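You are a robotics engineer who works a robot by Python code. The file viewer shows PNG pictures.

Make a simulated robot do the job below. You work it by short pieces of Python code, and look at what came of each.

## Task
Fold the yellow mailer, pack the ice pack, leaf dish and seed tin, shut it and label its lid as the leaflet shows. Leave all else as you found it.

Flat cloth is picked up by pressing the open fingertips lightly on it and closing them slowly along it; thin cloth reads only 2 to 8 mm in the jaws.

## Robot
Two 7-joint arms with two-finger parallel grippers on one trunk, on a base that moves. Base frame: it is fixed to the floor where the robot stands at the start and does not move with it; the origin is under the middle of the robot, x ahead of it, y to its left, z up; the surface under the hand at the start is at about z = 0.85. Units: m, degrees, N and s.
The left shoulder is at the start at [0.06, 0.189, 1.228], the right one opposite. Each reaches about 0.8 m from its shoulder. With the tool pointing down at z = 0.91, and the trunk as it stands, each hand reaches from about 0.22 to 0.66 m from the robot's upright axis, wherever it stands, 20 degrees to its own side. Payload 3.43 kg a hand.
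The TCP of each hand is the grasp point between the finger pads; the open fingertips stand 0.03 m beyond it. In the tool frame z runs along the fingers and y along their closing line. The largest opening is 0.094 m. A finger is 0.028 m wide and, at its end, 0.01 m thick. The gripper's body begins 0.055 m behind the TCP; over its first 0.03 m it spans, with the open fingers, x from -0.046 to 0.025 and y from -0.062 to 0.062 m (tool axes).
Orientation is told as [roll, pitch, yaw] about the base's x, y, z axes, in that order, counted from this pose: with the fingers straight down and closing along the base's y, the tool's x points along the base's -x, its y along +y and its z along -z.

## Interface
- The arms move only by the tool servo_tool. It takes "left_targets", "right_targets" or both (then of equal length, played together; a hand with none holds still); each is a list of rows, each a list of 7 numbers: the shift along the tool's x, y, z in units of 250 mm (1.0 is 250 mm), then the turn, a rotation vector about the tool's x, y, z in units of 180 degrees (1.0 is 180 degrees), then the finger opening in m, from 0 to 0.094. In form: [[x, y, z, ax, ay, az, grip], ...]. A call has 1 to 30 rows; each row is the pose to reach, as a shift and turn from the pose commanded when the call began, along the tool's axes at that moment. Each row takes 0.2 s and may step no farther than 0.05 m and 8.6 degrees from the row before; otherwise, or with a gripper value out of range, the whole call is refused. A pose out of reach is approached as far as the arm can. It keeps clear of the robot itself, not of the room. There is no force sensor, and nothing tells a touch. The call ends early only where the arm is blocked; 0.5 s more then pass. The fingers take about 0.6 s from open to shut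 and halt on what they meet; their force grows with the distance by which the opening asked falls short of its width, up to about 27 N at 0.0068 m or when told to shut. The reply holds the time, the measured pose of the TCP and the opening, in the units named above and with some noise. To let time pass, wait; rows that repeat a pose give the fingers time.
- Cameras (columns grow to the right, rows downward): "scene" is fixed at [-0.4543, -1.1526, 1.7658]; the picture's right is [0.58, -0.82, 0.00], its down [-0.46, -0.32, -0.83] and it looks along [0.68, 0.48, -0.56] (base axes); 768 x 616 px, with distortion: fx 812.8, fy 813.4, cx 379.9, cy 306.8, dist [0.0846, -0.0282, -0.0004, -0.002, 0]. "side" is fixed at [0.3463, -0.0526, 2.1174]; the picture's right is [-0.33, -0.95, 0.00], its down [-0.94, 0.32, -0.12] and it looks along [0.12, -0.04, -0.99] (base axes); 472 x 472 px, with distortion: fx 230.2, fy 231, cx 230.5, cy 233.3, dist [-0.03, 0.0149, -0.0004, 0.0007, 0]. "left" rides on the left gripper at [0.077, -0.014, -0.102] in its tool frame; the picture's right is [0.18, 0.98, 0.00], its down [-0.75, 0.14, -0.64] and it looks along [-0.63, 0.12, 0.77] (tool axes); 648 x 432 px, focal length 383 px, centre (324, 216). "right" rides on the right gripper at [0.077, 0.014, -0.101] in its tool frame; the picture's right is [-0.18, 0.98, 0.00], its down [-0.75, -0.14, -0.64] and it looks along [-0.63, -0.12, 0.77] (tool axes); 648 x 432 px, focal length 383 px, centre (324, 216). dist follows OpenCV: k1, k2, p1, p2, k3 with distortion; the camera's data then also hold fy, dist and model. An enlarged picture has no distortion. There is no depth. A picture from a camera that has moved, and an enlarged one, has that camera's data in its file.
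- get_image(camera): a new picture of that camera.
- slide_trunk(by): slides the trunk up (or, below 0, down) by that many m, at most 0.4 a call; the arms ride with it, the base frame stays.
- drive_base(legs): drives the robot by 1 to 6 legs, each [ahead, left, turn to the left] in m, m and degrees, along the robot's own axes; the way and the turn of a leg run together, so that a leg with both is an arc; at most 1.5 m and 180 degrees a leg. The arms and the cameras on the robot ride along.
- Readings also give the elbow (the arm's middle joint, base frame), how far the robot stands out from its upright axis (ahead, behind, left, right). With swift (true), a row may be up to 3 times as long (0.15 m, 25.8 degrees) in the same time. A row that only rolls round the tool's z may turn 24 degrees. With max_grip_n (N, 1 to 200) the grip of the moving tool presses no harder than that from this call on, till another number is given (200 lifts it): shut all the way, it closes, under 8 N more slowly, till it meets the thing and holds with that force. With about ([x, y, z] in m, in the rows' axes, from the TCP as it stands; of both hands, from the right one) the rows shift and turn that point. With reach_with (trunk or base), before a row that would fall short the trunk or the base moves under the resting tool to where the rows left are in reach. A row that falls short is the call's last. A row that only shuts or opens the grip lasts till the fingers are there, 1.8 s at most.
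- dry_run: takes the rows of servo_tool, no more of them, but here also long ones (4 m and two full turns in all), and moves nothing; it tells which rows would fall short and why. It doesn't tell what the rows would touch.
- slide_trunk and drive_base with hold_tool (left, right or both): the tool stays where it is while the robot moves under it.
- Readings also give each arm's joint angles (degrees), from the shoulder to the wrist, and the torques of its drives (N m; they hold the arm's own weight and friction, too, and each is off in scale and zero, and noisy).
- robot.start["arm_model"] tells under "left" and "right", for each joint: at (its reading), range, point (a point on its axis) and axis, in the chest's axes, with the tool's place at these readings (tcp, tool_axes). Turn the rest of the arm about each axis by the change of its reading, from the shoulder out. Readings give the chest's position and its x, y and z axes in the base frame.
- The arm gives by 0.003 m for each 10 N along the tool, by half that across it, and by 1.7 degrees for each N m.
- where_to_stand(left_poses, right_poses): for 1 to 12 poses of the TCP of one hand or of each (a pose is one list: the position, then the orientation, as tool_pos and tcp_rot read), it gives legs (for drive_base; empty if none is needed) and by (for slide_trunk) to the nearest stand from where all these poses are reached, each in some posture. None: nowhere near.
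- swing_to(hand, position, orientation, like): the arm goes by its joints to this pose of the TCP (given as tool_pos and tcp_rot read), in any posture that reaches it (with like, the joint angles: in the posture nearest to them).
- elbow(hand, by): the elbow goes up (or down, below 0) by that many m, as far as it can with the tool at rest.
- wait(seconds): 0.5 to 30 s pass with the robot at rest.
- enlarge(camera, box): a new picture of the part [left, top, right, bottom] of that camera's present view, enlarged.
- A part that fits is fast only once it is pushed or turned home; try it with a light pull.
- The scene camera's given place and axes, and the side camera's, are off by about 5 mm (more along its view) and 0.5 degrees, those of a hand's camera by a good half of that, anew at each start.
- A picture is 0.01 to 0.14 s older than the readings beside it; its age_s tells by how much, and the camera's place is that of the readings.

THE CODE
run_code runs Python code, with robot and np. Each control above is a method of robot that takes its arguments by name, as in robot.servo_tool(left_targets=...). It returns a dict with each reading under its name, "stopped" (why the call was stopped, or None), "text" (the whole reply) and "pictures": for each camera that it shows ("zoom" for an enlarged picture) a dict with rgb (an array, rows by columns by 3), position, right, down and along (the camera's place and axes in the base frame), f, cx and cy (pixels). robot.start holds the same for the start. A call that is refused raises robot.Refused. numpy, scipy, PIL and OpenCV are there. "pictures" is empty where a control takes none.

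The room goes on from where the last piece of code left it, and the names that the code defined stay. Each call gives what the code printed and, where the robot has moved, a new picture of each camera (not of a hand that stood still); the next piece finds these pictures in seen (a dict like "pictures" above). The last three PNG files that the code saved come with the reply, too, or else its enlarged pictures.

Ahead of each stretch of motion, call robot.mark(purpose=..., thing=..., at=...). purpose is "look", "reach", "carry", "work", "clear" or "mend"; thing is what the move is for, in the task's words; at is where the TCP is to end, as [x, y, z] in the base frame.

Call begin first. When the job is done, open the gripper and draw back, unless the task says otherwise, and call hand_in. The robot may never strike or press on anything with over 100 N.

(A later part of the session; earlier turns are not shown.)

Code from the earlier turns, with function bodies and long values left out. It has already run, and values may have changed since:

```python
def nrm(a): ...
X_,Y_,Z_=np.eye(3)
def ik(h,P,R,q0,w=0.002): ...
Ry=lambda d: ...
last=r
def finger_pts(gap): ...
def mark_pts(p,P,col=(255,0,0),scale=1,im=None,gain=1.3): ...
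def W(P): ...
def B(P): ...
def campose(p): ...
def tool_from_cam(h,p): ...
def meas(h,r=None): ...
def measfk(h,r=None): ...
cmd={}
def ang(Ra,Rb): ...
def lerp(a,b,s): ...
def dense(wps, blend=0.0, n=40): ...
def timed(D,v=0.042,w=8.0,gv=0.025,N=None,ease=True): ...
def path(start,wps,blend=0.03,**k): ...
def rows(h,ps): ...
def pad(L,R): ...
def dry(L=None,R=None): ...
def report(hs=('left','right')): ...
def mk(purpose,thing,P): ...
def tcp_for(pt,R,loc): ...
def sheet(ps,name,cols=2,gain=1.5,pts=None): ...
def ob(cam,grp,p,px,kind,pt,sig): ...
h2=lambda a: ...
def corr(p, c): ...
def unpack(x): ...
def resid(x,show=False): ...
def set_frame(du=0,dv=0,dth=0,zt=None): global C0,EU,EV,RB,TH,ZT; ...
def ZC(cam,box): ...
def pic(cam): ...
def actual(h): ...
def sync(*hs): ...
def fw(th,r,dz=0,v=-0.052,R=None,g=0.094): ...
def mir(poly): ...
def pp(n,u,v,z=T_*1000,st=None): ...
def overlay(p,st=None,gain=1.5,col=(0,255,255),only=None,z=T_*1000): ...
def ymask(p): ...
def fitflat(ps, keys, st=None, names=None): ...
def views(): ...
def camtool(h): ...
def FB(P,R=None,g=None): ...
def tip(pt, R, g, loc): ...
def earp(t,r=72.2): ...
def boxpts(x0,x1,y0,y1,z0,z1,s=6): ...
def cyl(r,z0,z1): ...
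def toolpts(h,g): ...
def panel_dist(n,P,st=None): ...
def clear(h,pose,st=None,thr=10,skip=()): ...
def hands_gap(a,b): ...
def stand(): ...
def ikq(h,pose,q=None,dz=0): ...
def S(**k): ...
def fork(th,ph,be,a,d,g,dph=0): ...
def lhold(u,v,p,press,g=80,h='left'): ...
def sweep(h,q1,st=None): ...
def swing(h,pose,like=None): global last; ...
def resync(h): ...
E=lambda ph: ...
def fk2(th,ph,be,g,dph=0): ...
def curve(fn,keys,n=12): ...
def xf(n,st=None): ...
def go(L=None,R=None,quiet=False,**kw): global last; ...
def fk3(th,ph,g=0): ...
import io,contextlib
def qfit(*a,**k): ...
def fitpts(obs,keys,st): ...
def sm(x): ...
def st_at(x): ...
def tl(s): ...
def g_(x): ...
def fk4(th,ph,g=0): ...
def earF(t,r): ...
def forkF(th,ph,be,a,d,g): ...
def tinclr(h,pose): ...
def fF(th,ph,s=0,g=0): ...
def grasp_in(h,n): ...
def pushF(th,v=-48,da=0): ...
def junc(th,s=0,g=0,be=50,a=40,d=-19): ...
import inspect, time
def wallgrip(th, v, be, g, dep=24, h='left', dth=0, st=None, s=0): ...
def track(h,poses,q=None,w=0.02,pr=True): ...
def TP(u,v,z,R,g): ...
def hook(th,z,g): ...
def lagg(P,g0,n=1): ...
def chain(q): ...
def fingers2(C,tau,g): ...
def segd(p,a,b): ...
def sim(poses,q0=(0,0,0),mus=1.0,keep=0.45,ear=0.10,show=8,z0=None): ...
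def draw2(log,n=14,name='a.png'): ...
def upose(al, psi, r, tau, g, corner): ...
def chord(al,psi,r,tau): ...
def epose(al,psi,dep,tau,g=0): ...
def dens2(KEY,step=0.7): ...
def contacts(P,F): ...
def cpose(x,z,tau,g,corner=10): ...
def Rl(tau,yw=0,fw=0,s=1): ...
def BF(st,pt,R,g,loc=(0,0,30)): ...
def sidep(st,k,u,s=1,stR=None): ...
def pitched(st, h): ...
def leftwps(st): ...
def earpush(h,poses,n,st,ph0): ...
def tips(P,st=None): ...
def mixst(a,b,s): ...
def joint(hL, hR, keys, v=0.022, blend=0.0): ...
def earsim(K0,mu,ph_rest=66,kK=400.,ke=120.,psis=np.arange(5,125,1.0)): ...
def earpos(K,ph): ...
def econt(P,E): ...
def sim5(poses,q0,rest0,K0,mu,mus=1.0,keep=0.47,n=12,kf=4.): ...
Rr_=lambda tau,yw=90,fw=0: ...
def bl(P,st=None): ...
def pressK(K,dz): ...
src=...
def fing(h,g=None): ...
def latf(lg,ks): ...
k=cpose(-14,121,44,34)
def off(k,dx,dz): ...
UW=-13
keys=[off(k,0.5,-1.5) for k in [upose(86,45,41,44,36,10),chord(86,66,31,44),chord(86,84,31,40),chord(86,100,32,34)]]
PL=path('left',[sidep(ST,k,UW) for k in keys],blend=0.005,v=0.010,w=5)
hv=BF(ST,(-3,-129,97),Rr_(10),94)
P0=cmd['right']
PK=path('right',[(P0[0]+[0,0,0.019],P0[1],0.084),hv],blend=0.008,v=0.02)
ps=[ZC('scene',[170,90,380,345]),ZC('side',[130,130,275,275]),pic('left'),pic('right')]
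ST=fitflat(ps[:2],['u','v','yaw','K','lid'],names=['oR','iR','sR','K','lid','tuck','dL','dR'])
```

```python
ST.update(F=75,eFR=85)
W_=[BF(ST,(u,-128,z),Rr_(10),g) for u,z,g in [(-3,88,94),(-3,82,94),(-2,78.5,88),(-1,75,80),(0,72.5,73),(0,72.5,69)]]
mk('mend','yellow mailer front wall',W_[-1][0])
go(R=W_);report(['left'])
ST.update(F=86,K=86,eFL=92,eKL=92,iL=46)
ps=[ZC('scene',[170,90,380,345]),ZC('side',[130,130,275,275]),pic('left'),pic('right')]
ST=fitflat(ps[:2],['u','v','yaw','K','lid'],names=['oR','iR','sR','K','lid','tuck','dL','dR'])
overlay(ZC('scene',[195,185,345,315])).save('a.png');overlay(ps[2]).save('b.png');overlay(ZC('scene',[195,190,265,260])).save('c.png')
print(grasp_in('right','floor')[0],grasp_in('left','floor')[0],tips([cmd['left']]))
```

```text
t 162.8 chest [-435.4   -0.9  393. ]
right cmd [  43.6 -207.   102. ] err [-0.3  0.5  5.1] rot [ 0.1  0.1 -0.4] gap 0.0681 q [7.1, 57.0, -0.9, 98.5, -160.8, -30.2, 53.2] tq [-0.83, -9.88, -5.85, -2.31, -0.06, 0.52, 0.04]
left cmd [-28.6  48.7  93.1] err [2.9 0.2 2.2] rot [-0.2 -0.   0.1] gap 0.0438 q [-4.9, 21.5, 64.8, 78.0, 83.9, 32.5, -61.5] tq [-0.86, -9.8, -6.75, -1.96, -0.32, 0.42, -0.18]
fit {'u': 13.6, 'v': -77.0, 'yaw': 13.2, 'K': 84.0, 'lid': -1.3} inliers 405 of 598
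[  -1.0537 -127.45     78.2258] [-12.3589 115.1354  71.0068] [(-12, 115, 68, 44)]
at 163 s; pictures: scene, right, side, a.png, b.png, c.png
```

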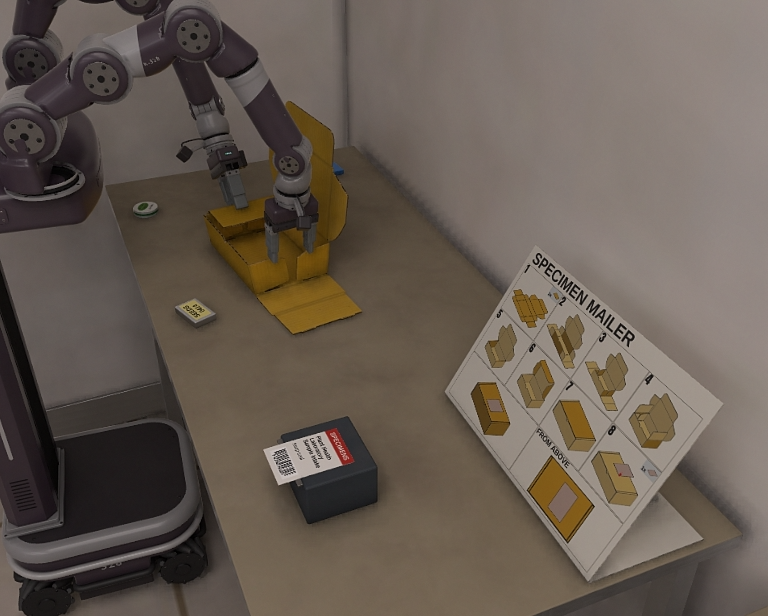

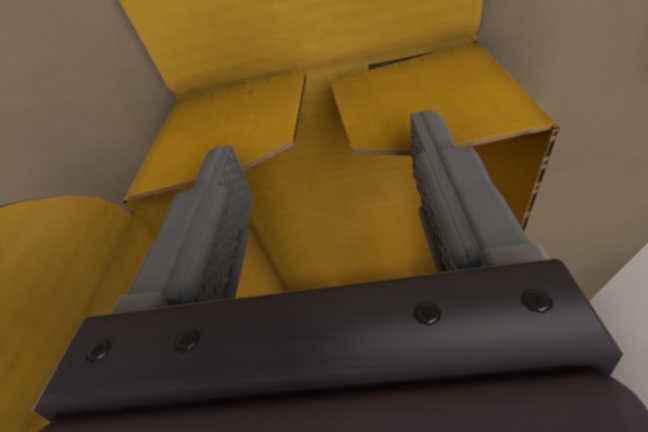

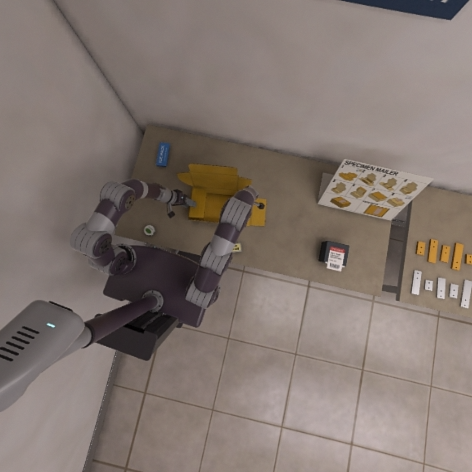

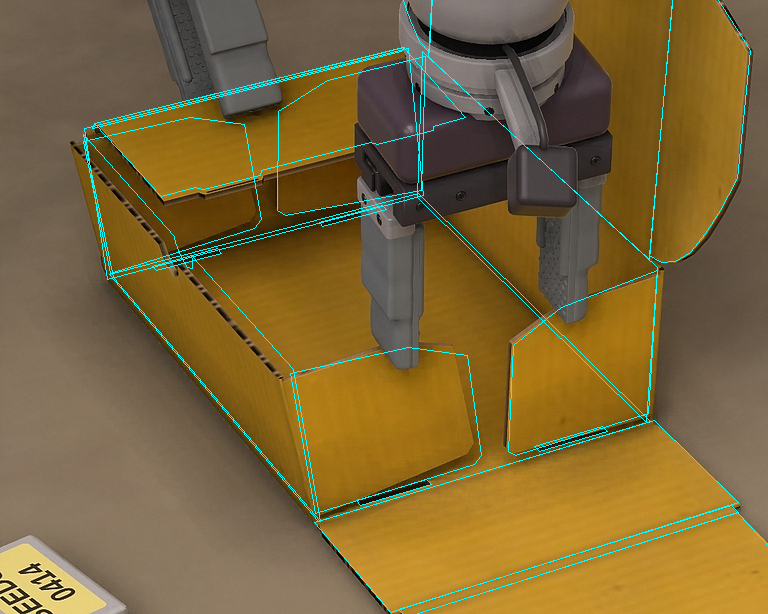

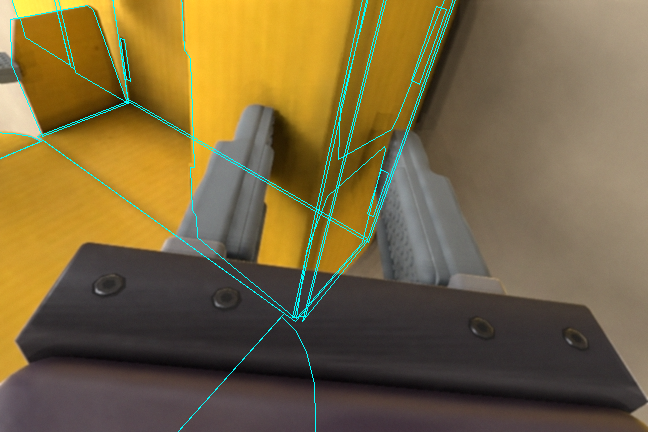

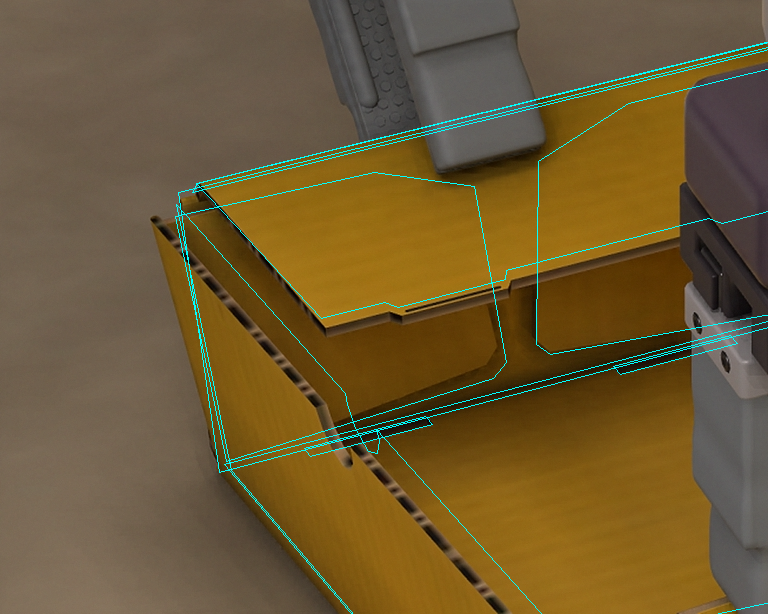

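```python
src3=inspect.getsource(fingers2).replace("(-2.25,17),(0,17)","(-2.25,25),(0,25)");exec(src3)
src2=src.replace("def simb(","def simc(").replace("rest=q.copy();","rest=np.radians([41.,0,0]);");exec(src2)
KD=[chord(87,97,31,34),chord(87,112,33,31),chord(88,128,43,26),chord(88,142,53,19),chord(88,156,57,12),chord(89,167,57,6),(np.array([-3.6,24.]),1,14.)]
for k in KD: print(np.round(k[0],1),k[1],round(k[2],1))
D=dens2(KD,0.8)
for mus,ks,o_ in ((1,480,(0,0)),(1,480,(2,2))):
    with contextlib.redirect_stdout(io.StringIO()):
        lg=simc([(c+o_,t,g) for c,t,g in D],q0=(87,53,44),mus=mus,ks=ks,ear=0.04,show=999)
    Fs=latf(lg,ks);print(mus,ks,o_)
    for i in np.linspace(3,len(lg)-1,14).astype(int): print('   ',np.round(lg[i][1][0]),np.round(np.degrees(lg[i][0])),Fs[i],[(c[0],c[1],c[2],c[3]) for c in lg[i][2]])
```

```text
[-13.6  70. ] 34 43.2
[-14.4  61.7] 31 42.7
[-18.   47.2] 26 45.7
[-18.1  34. ] 19 42.9
[-13.8  26. ] 12 32.4
[-9.2 23.2] 6 21.8
[-3.6 24. ] 1 14.0
1 480 (0, 0)
    [-14.  68.] [87. 54. 44.] [-0.2, -7.6] [((0, 0), 2, 0.41, 7.5)]
    [-14.  62.] [88. 59. 48.] [0.1, -8.3] [((0, 0), 2, 0.41, 8.0)]
    [-15.  58.] [90. 64. 51.] [0.5, -9.0] [((0, 0), 2, 0.41, 8.4)]
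    [-17.  53.] [91. 70. 50.] [-4.4, -11.5] [((0, 0), 2, 0.45, 7.5)]
    [-18.  48.] [91. 72. 53.] [-3.2, -11.0] [((0, 0), 2, 0.51, 7.1)]
    [-18.  43.] [91. 75. 57.] [-1.9, -10.8] [((0, 0), 2, 0.56, 6.8)]
    [-18.  38.] [91. 77. 60.] [-0.8, -10.5] [((0, 0), 2, 0.61, 6.4)]
    [-18.  34.] [91. 79. 63.] [0.1, -10.1] [((0, 0), 2, 0.66, 6.2)]
    [-16.  30.] [91. 82. 66.] [1.1, -10.1] [((0, 0), 2, 0.68, 6.2)]
    [-15.  27.] [88. 84. 69.] None [((0, 0), 2, 0.74, 5.9), ((1, 0), 0, 0.3, 0.1)]
    [-13.  25.] [88. 85. 73.] None [((0, 0), 2, 0.76, 6.2), ((1, 0), 0, 0.29, 1.5), ('fix', 2, 0.07, 1.3)]
    [-10.  24.] [88. 86. 77.] None [((0, 0), 2, 0.76, 6.5), ((1, 0), 0, 0.28, 1.7), ((1, 6), 0, 0.6, 1.4), ('fix', 2, 0.07, 1.7)]
    [-7. 23.] [88. 83. 86.] None [((0, 0), 2, 0.76, 7.3), ((1, 6), 0, 0.61, 5.8), ('fix', 2, 0.08, 3.5)]
    [-4. 24.] [89. 80. 96.] None [((0, 0), 2, 0.75, 4.7), ((0, 6), 2, 0.41, 6.1), ((1, 6), 0, 0.62, 4.4), ((1, 5), 0, 1.0, 5.2), ('fix', 2, 0.08, 2.9)]
1 480 (2, 2)
    [-12.  70.] [87. 53. 42.] [-0.3, -7.7] [((0, 0), 2, 0.39, 7.8)]
    [-12.  64.] [88. 58. 47.] [0.0, -8.5] [((0, 0), 2, 0.39, 8.3)]
    [-13.  60.] [90. 63. 50.] [0.4, -9.2] [((0, 0), 2, 0.39, 8.7)]
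    [-15.  55.] [91. 69. 49.] [-5.0, -12.2] [((0, 0), 2, 0.41, 8.0)]
    [-16.  50.] [91. 72. 52.] [-3.6, -11.7] [((0, 0), 2, 0.47, 7.5)]
    [-16.  45.] [91. 75. 56.] [-2.1, -11.5] [((0, 0), 2, 0.52, 7.2)]
    [-16.  40.] [91. 78. 59.] [-0.9, -11.2] [((0, 0), 2, 0.57, 6.8)]
    [-16.  36.] [91. 80. 62.] [0.2, -10.7] [((0, 0), 2, 0.62, 6.5)]
    [-14.  32.] [91. 83. 66.] [1.3, -10.6] [((0, 0), 2, 0.65, 6.5)]
    [-13.  29.] [87. 84. 69.] None [((0, 0), 2, 0.71, 6.2), ('fix', 2, 0.07, 0.2)]
    [-11.  27.] [88. 86. 73.] None [((0, 0), 2, 0.72, 6.6), ('fix', 2, 0.07, 2.1)]
    [-8. 26.] [88. 88. 76.] None [((0, 0), 2, 0.72, 6.9), ('fix', 2, 0.07, 3.2)]
    [-5. 25.] [88. 85. 85.] None [((0, 0), 2, 0.73, 7.8), ((0, 6), 2, 0.39, 0.2), ('fix', 2, 0.07, 6.9)]
    [-2. 26.] [88. 81. 96.] None [((0, 0), 2, 0.72, 5.3), ((0, 6), 2, 0.38, 7.7), ((1, 5), 0, 1.0, 1.4), ('fix', 2, 0.08, 11.1)]
at 163 s; pictures: none, as the robot has not moved
```

```python
keys=[off(k,0,-1.5) for k in KD[1:4]]+[off(KD[4],0,0.5)]
PL=path('left',[sidep(ST,k,UW) for k in keys],blend=0.005,v=0.009,w=4.5)
PL=lagg(PL,cmd['left'][2])
gs=[p[2] for p in PL];print(tips([cmd['left']]+PL))
mk('work','yellow mailer left inner wall',PL[-1][0])
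try: go(L=PL)
except RuntimeError: print('STOP');resync('left');resync('right')
report(['right'])
ST.update(F=82.5,oL=88,sL=84,iL=71,eFL=90,eKL=90)
ps=[ZC('scene',[170,90,380,345]),ZC('side',[130,130,275,275]),pic('left'),pic('right')]
ST=fitflat(ps[:2],['u','v','yaw','K','lid'],names=['oR','iR','sR','K','lid','tuck','dL','dR'])
overlay(ZC('side',[160,160,240,240])).save('a.png');overlay(ps[2]).save('b.png');overlay(ZC('scene',[195,190,265,260])).save('c.png')
print(grasp_in('right','floor')[0],grasp_in('left','floor')[0],tips([cmd['left']]))
```

```text
[(-12, 115, 68, 44), (-13, 112, 64, 44), (-13, 109, 56, 43), (-13, 107, 48, 44), (-13, 107, 39, 45), (-13, 108, 33, 44), (-13, 110, 29, 41), (-13, 111, 28, 35), (-13, 111, 28, 32)]
t 165.4 chest [-435.7   -1.1  393.1]
left cmd [-25.9  34.3  57.1] err [-0.3  0.2  0.3] rot [-0.1 -0.1  0. ] gap 0.0325 q [-18.2, 41.2, 35.8, 90.6, 59.9, 12.1, -27.5] tq [0.47, -13.66, -8.32, -2.16, -0.2, -0.12, -0.18]
right cmd [  43.6 -207.   102. ] err [1.6 0.6 4.9] rot [ 0.2  0.  -0.4] gap 0.0681 q [7.1, 57.0, -0.9, 98.6, -160.7, -30.1, 53.1] tq [-0.23, -10.16, -5.89, -1.54, -0.21, 0.4, 0.03]
fit {'u': 13.9, 'v': -78.3, 'yaw': 13.4, 'K': 83.5, 'lid': -0.5} inliers 411 of 598
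[  -1.1419 -125.6405   78.0752] [-13.9144 111.0815  29.6698] [(-13, 113, 28, 32)]
at 165 s; pictures: scene, left, side, a.png, b.png, c.png
```

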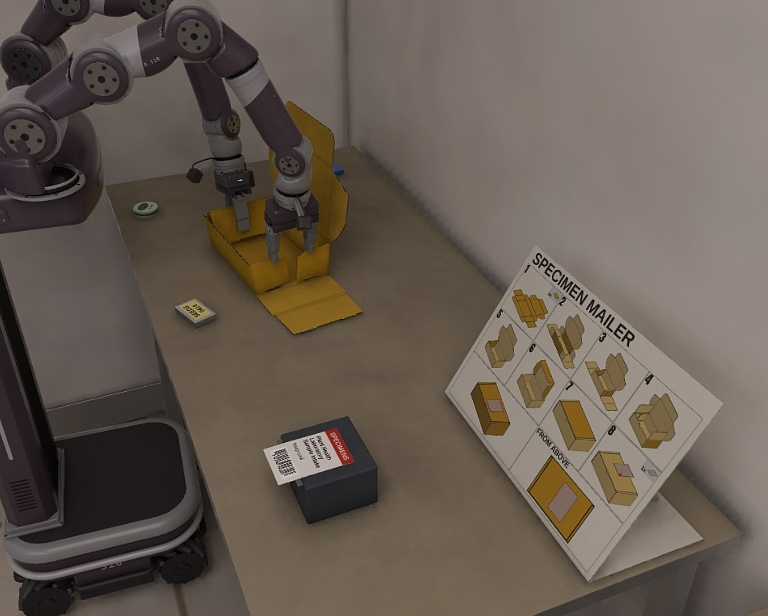

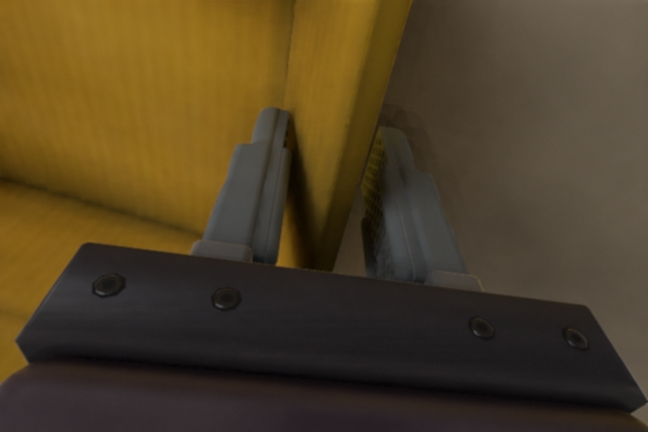

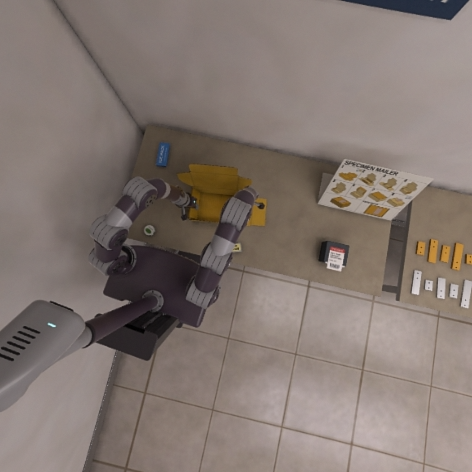

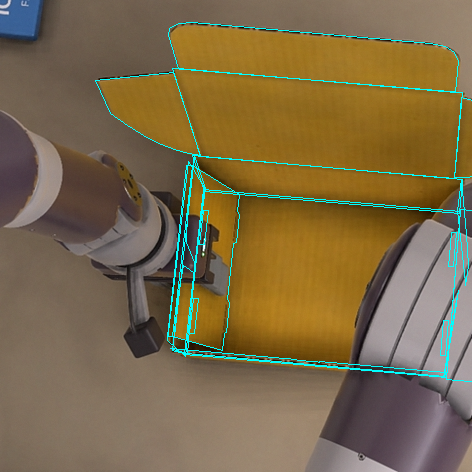

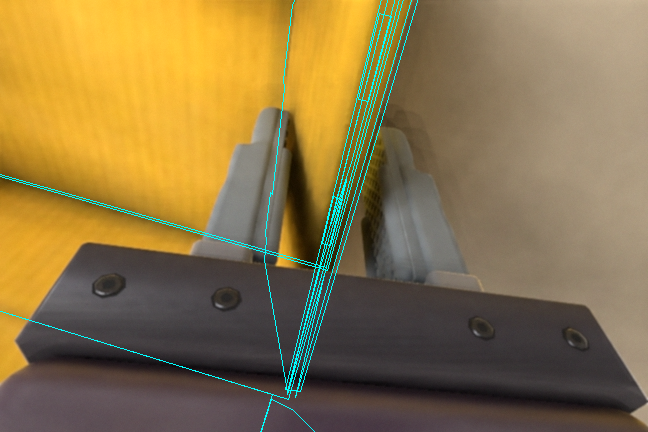

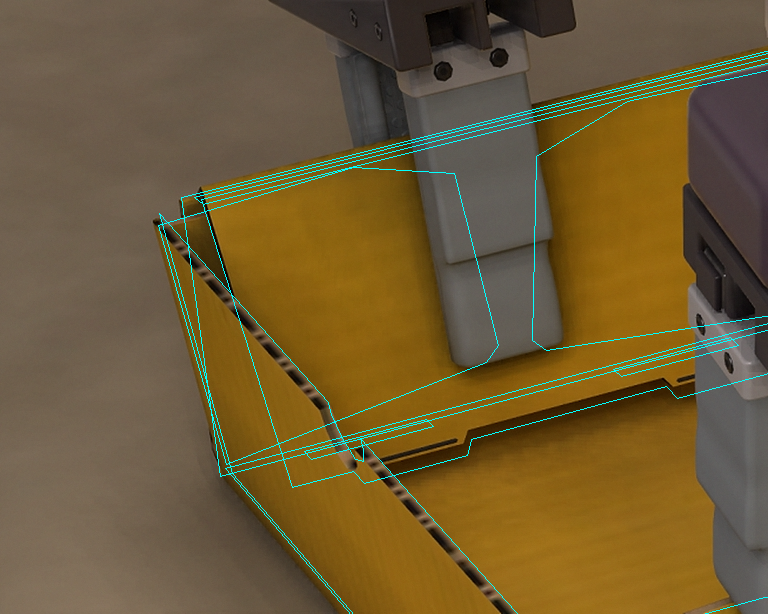

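```python
keys=[(np.array([-10.5,26.]),8,28.),(np.array([-6.5,26.5]),4,22.),(np.array([-3.2,27.]),0.5,17.),(np.array([-2.8,27.]),0,0.)]
PL=[sidep(ST,k,UW) for k in keys]
PL=[(PL[0][0],PL[0][1],0.032)]+[(p[0],p[1],q[2]) for p,q in zip(PL[1:],PL[:-1])]+[PL[-1]]
print(tips(PL))
mk('work','yellow mailer left inner wall',PL[-1][0])
try: go(L=PL)
except RuntimeError: print('STOP');resync('left');resync('right')
report(['right']);print(last['text'])
ST.update(oL=90,sL=90,iL=90)
ps=[ZC('scene',[170,90,380,345]),ZC('side',[130,130,275,275]),pic('left'),pic('right')]
ST=fitflat(ps[:2],['u','v','yaw','K','lid'],names=['oR','iR','sR','K','lid','tuck','dL','dR'])
sheet([ZC('scene',[205,200,275,260]),ZC('left',[220,0,440,200]),ZC('side',[165,180,215,230]),ZC('right',[260,230,480,330])],'a.png',gain=1.9)
print(grasp_in('right','floor')[0],grasp_in('left','floor')[0],tips([cmd['left']]))
```

```text
[(-13, 114, 27, 32), (-13, 119, 28, 28), (-13, 122, 28, 22), (-13, 122, 28, 17), (-13, 122, 28, 0)]
t 167.3 chest [-436.5   -2.1  393.8]
left cmd [-27.1  37.6  58.2] err [1.4 0.2 1.1] rot [-0.2  0.1  0.1] gap 0.0131 q [-23.4, 60.1, -0.6, 108.8, 0.9, 11.5, 35.9] tq [-0.72, -16.11, -7.2, -1.81, -0.21, 0.36, -0.19]
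right cmd [  43.6 -207.   102. ] err [2.1 0.4 5.2] rot [ 0.2 -0.1 -0.5] gap 0.068 q [7.1, 57.0, -0.8, 98.6, -160.6, -30.0, 53.1] tq [-0.09, -10.27, -5.69, -0.98, -0.24, 0.29, 0.04]
t: 167.3
left_tool_pos: [0.7014, 0.0459, 0.9093]
left_tcp_rot: [-0.2, 0.1, -23.9]
left_finger_gap: 0.0131
left_joint angles: [-23.4, 60.1, -0.6, 108.8, 0.9, 11.5, 35.9]
left_joint torques: [-0.72, -16.11, -7.2, -1.81, -0.21, 0.36, -0.19]
left_elbow: [0.656, 0.1241, 1.3748]
right_tool_pos: [0.6097, -0.1916, 0.9572]
right_tcp_rot: [-0.1, -10.2, 65.3]
right_finger_gap: 0.068
right_joint angles: [7.1, 57.0, -0.8, 98.6, -160.6, -30.0, 53.1]
right_joint torques: [-0.09, -10.27, -5.69, -0.98, -0.24, 0.29, 0.04]
right_elbow: [0.4865, -0.1184, 1.3913]
left joints allow a turn about the tool's z of: [210.0, -130.0]
trunk travel left (down, up): [-0.812, 0.178]
robot x, y, heading: [0.3523, 0.2643, -37.3]
stands out: [0.542, 0.251, 0.274, 0.329]
chest position: [0.3508, 0.2638, 1.2438]
chest axes: [[0.7964, -0.6048, -0.0013], [0.6048, 0.7964, 0.0004], [0.0008, -0.0011, 1.0]]
fit {'u': 13.6, 'v': -77.7, 'yaw': 13.6, 'K': 84.2, 'lid': -0.6} inliers 407 of 598
[  -0.0921 -127.4961   77.3318] [-14.0649 121.0569  29.7255] [(-12, 122, 28, 0)]
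at 168 s; pictures: scene, left, side, a.png
```

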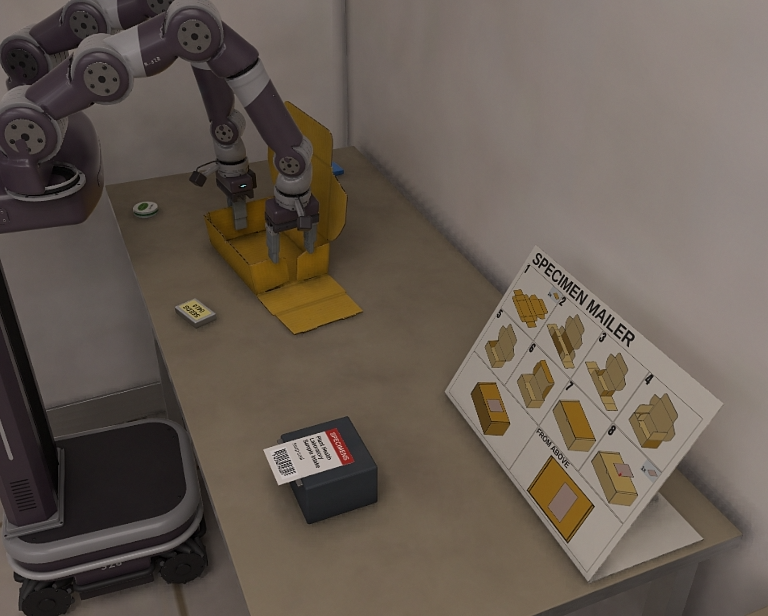

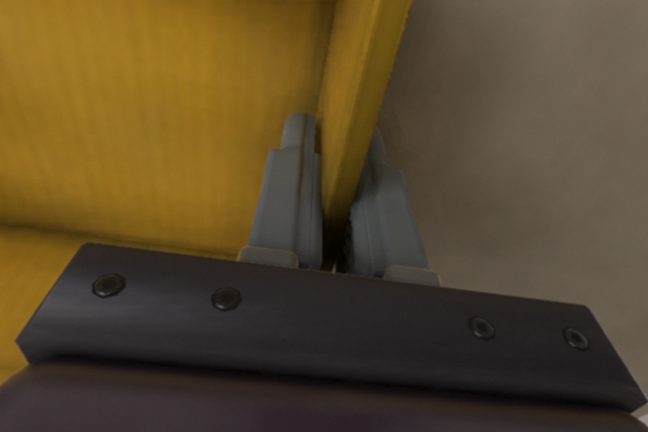

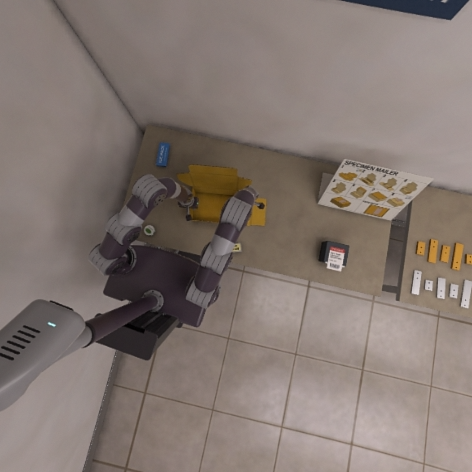

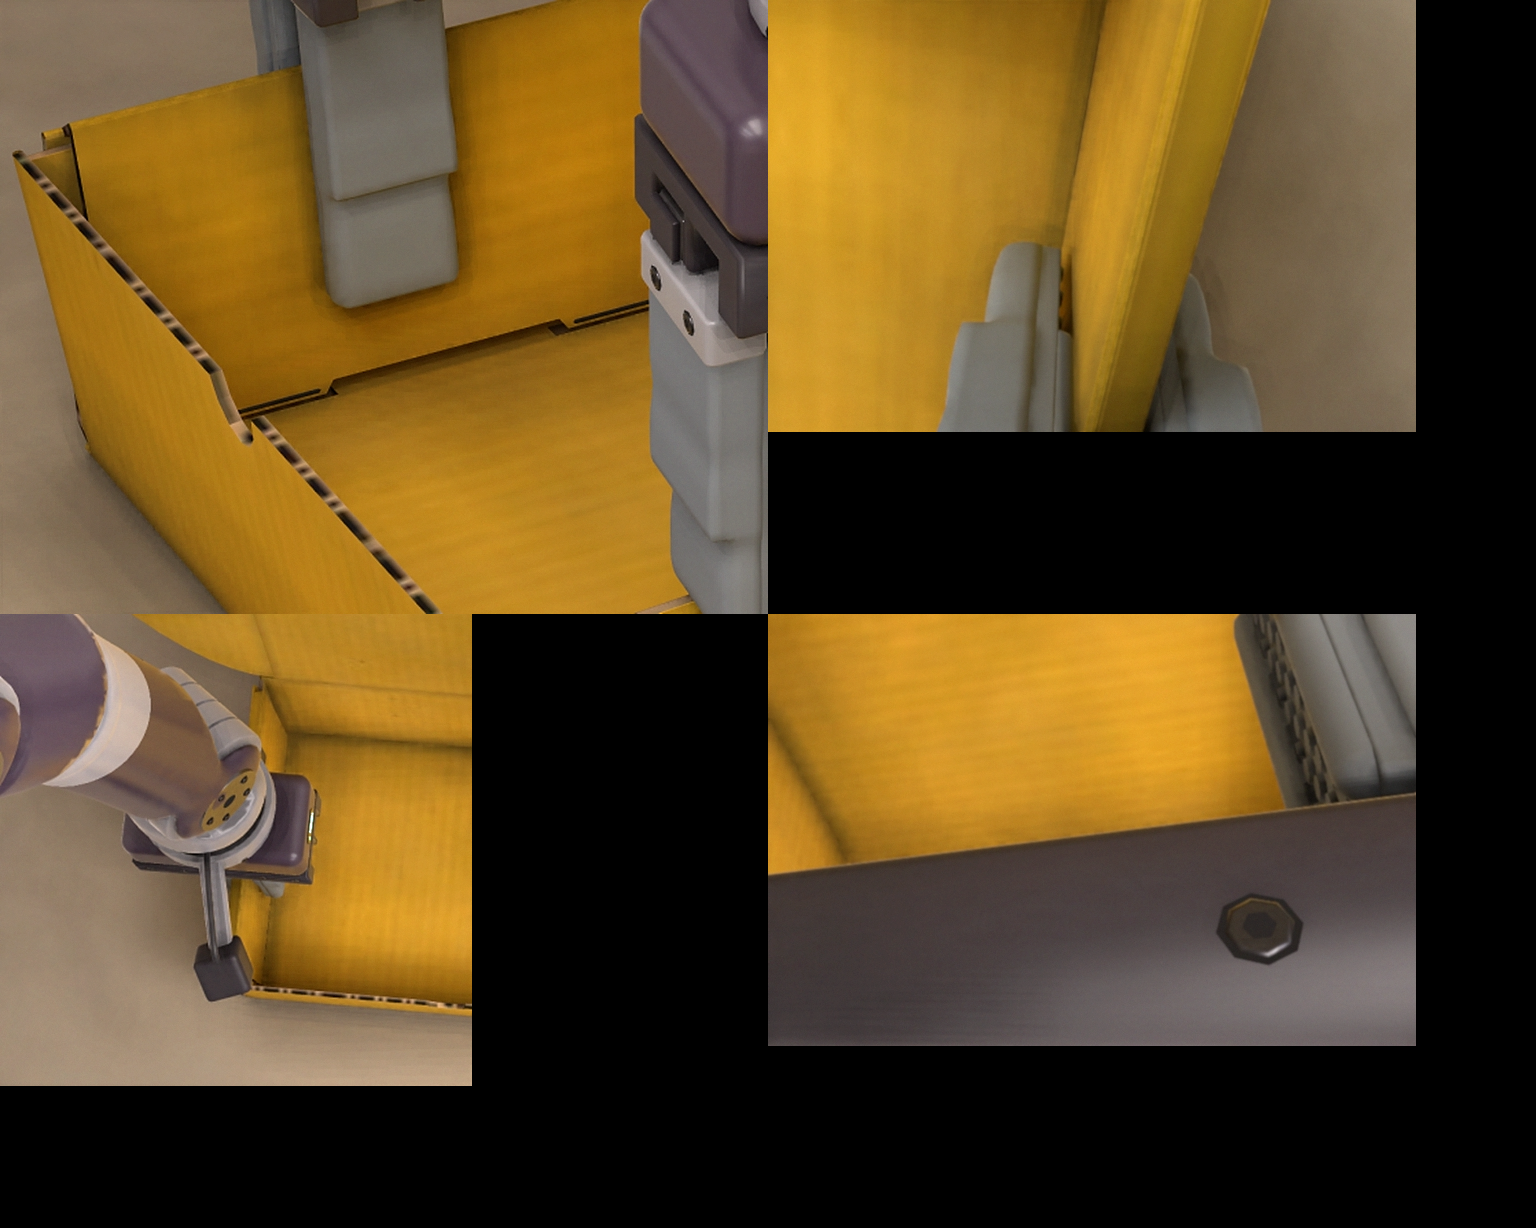

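```python
zt0=ZC('scene',[222,222,268,248])
P0=cmd['left'];ev=xf('floor')[0][:,1]
PL=[(P0[0]+ev*0.0008-Z_*0.003,P0[1],0.0),(P0[0]+ev*0.0015-Z_*0.0075,P0[1],0.0)]
mk('work','yellow mailer left tabs',PL[-1][0])
try: go(L=PL,max_grip_n=12)
except RuntimeError: print('STOP');resync('left');resync('right')
report(['right']);print([l for l in last['text'].split('\n') if not l.startswith(('left_','right_'))])
zt1=ZC('scene',[222,222,268,248])
sheet([zt0,zt1],'a.png',cols=1,gain=2.0)
print(grasp_in('left','floor')[0],tips([cmd['left']]))
```

```text
t 168.5 chest [-437.3    0.1  392.8]
left cmd [-27.4  39.   50.8] err [ 0.6 -1.1  6.3] rot [-0.1 -0.   0.1] gap 0.0136 q [-23.2, 60.7, -0.5, 108.2, 0.5, 11.5, 36.1] tq [0.27, -10.6, -5.11, -2.01, -0.21, -0.11, -0.23]
right cmd [  43.6 -207.   102. ] err [2.  0.4 5.1] rot [ 0.1 -0.2 -0.5] gap 0.068 q [7.1, 57.2, -0.9, 98.3, -160.6, -30.0, 53.1] tq [0.31, -10.51, -5.43, -0.28, -0.35, 0.0, -0.01]
['t: 168.5', "left joints allow a turn about the tool's z of: [210.0, -140.0]", 'trunk travel left (down, up): [-0.812, 0.178]', 'robot x, y, heading: [0.3523, 0.2643, -37.3]', 'stands out: [0.542, 0.251, 0.274, 0.329]', 'chest position: [0.3515, 0.266, 1.2428]', 'chest axes: [[0.7964, -0.6048, 0.0], [0.6048, 0.7964, 0.0005], [-0.0004, -0.0004, 1.0]]']
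[-12.3617 120.4817  26.9722] [(-12, 123, 21, 0)]
at 169 s; pictures: scene, side, a.png
```

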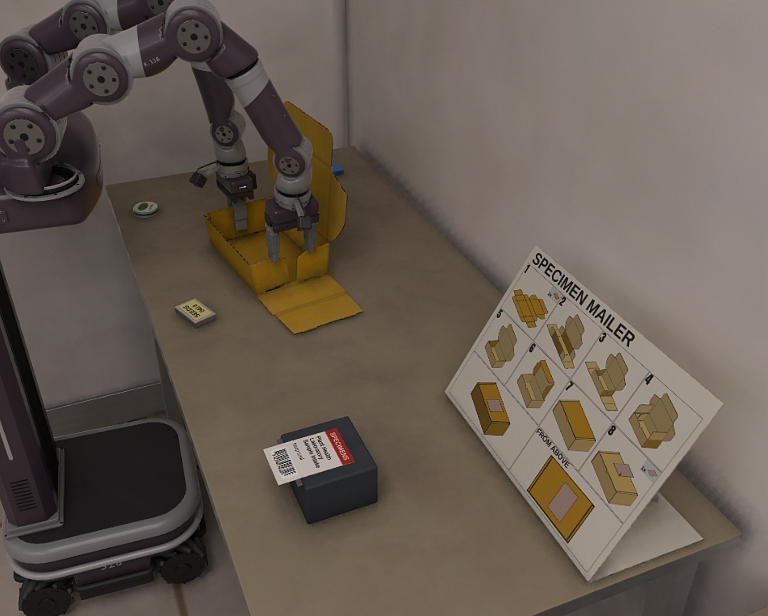

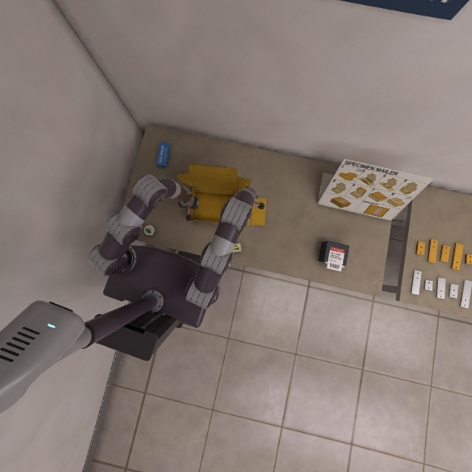

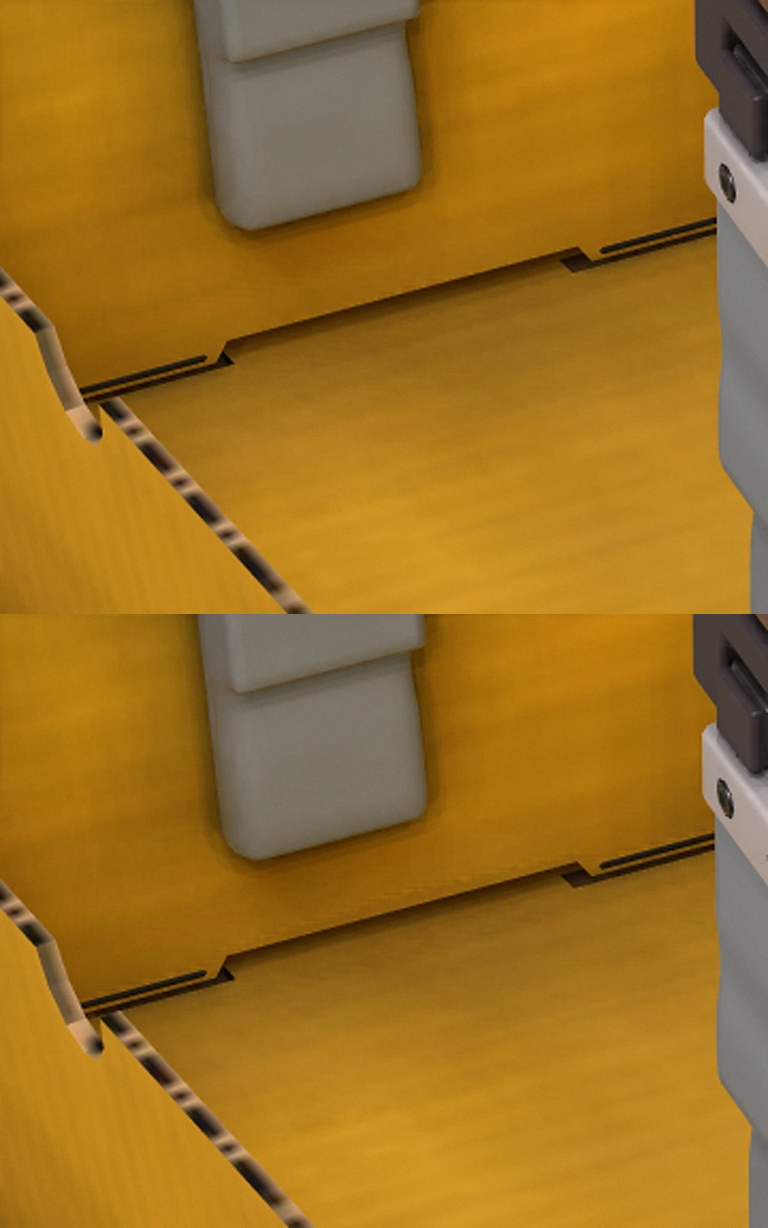

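```python
PR=[BF(ST,(1.0,-127.5,71.6),Rr_(10,90,-0.8),68),BF(ST,(1.6,-127.5,70.4),Rr_(10,90,-1.6),68)]
print(tips([cmd['right']]+PR),[np.round(bl(PR[-1][0]+PR[-1][1]@np.array([0,s*0.039,0.03])),1) for s in (1,-1)])
PR=[(p[0],p[1],cmd['right'][2]) for p in PR]
f=[bl(PR[-1][0]+PR[-1][1]@np.array([0,s*0.039,0.03])) for s in (1,-1)]
near=min(f,key=lambda p:p[0]);far=max(f,key=lambda p:p[0])
if near[2]>far[2]:
    PR=[(p[0],p[1],cmd['right'][2]) for p in [BF(ST,(1.0,-127.5,71.6),Rr_(10,90,0.8),68),BF(ST,(1.6,-127.5,70.4),Rr_(10,90,1.6),68)]]
print([np.round(bl(PR[-1][0]+PR[-1][1]@np.array([0,s*0.039,0.03])),1) for s in (1,-1)])
mk('work','yellow mailer left tabs',PR[-1][0])
try: go(R=PR)
except RuntimeError: print('STOP');resync('left');resync('right')
report(['left'])
zt2=ZC('scene',[222,222,268,248])
sheet([zt1,zt2],'a.png',cols=1,gain=2.0)
overlay(ZC('scene',[195,190,265,260]),S(F=86),only=['F','floor']).save('b.png')
print(grasp_in('left','floor')[0],grasp_in('right','floor')[0])
```

```text
[(-1, -127, 73, 69), (1, -127, 72, 68), (2, -127, 70, 68)] [array([ -37.4, -127.5,   71.5]), array([  40.6, -127.5,   69.3])]
[array([ -37.4, -127.5,   69.3]), array([  40.6, -127.5,   71.5])]
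t 169.2 chest [-437.8    0.2  392.8]
right cmd [  45.5 -206.5   99.9] err [-0.1  0.7  8.4] rot [-0.   0.5 -0.5] gap 0.0689 q [7.1, 56.8, -0.5, 98.8, -159.3, -29.0, 51.3] tq [-0.24, -8.91, -5.38, -1.41, -0.22, 0.79, -0.05]
left cmd [-27.4  39.   50.8] err [ 0.6 -1.1  5.8] rot [ 0.  -0.2  0.2] gap 0.0131 q [-23.2, 60.8, -0.5, 108.1, 0.4, 11.5, 36.2] tq [0.25, -11.17, -4.71, -0.76, -0.23, -0.06, -0.23]
[-12.2623 120.5426  26.723 ] [   0.7362 -126.4509   78.4928]
at 169 s; pictures: scene, side, a.png, b.png
```

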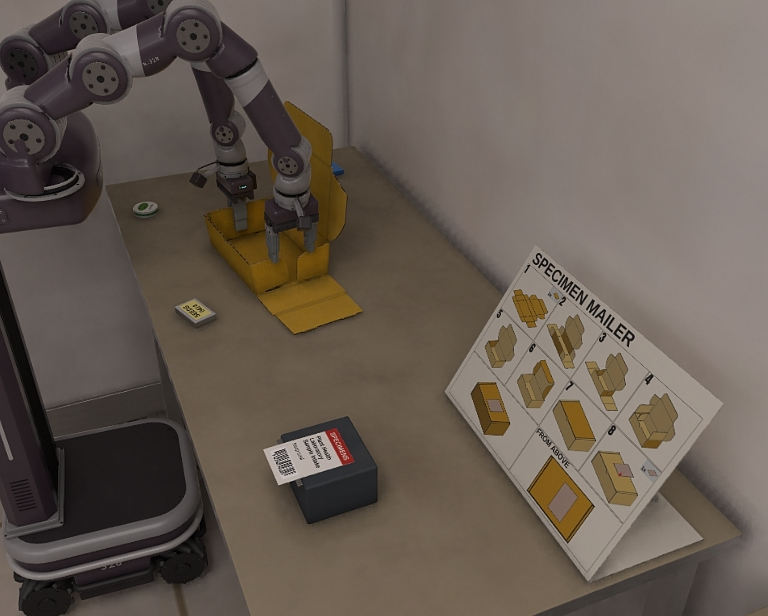

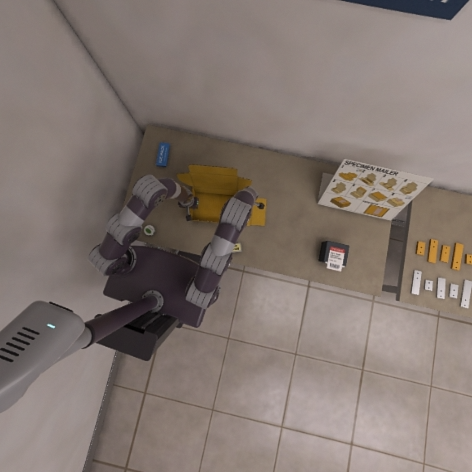

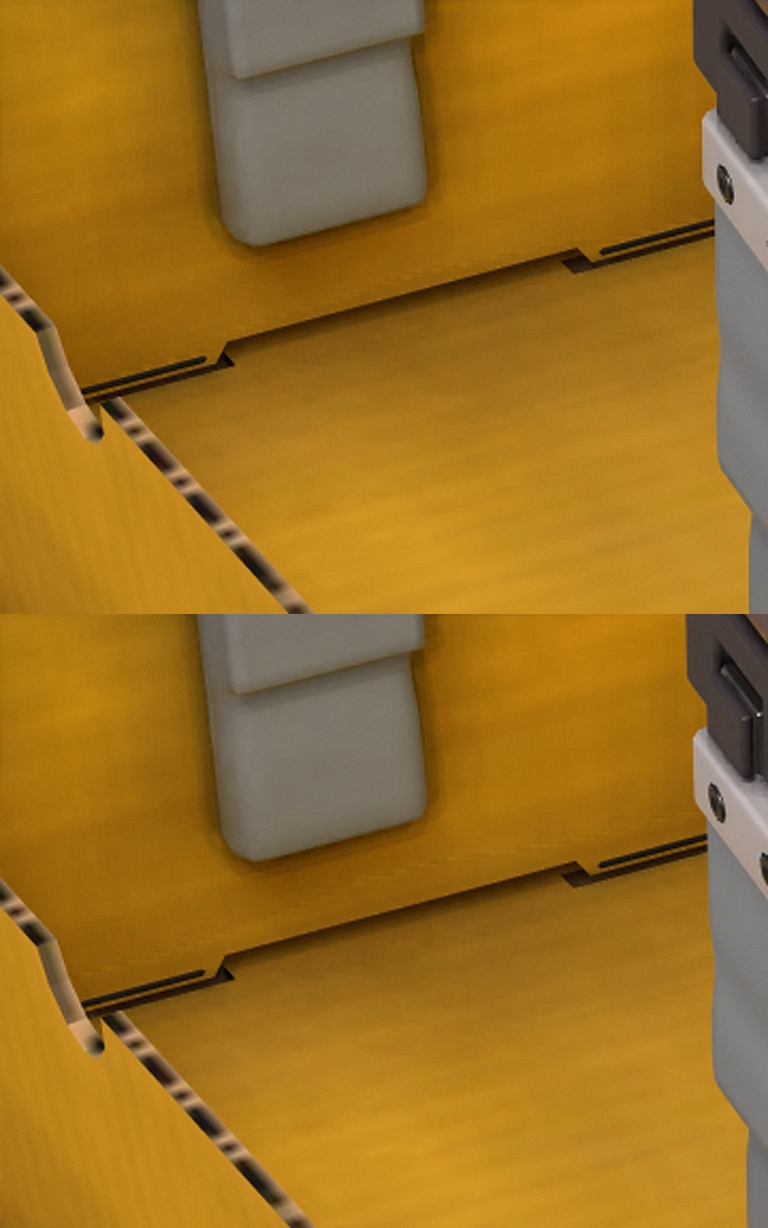

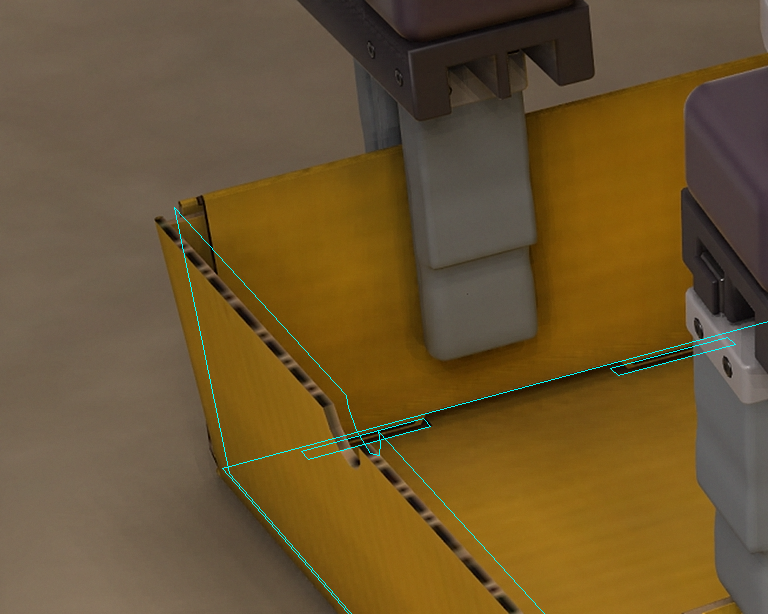

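```python
P0=cmd['left']
PL=[(P0[0]-ev*0.0015+Z_*0.002,P0[1],0.0195)]*2
mk('work','yellow mailer left tabs',PL[-1][0])
try: go(L=PL,max_grip_n=200)
except RuntimeError: print('STOP');resync('left');resync('right')
report(['right'])
zt3=ZC('scene',[222,222,268,248])
sheet([zt2,zt3],'a.png',cols=1,gain=2.0)
overlay(ZC('scene',[195,190,265,260]),S(F=86),only=['F','floor']).save('b.png')
sheet([ZC('left',[220,0,440,200])],'c.png',cols=1,gain=1.8)
print(grasp_in('left','floor')[0],grasp_in('right','floor')[0])
```

```text
t 170.1 chest [-435.2   -1.8  393.6]
left cmd [-27.1  37.6  52.8] err [ 0.5 -1.2  0.7] rot [ 0.  -0.2  0.2] gap 0.0194 q [-23.5, 61.0, -0.3, 108.2, 0.3, 11.0, 36.6] tq [0.48, -15.84, -7.21, -1.6, -0.11, 0.3, -0.27]
right cmd [  45.5 -206.5   99.9] err [0.4 0.5 5.3] rot [ 0.3  0.2 -0.5] gap 0.0679 q [7.2, 56.5, -0.3, 99.2, -158.7, -28.3, 50.7] tq [-0.47, -9.92, -5.46, -1.48, -0.21, 0.61, -0.04]
[-13.8415 119.5745  23.8231] [   1.3481 -126.4788   76.64  ]
at 170 s; pictures: scene, left, side, a.png, b.png, c.png
```

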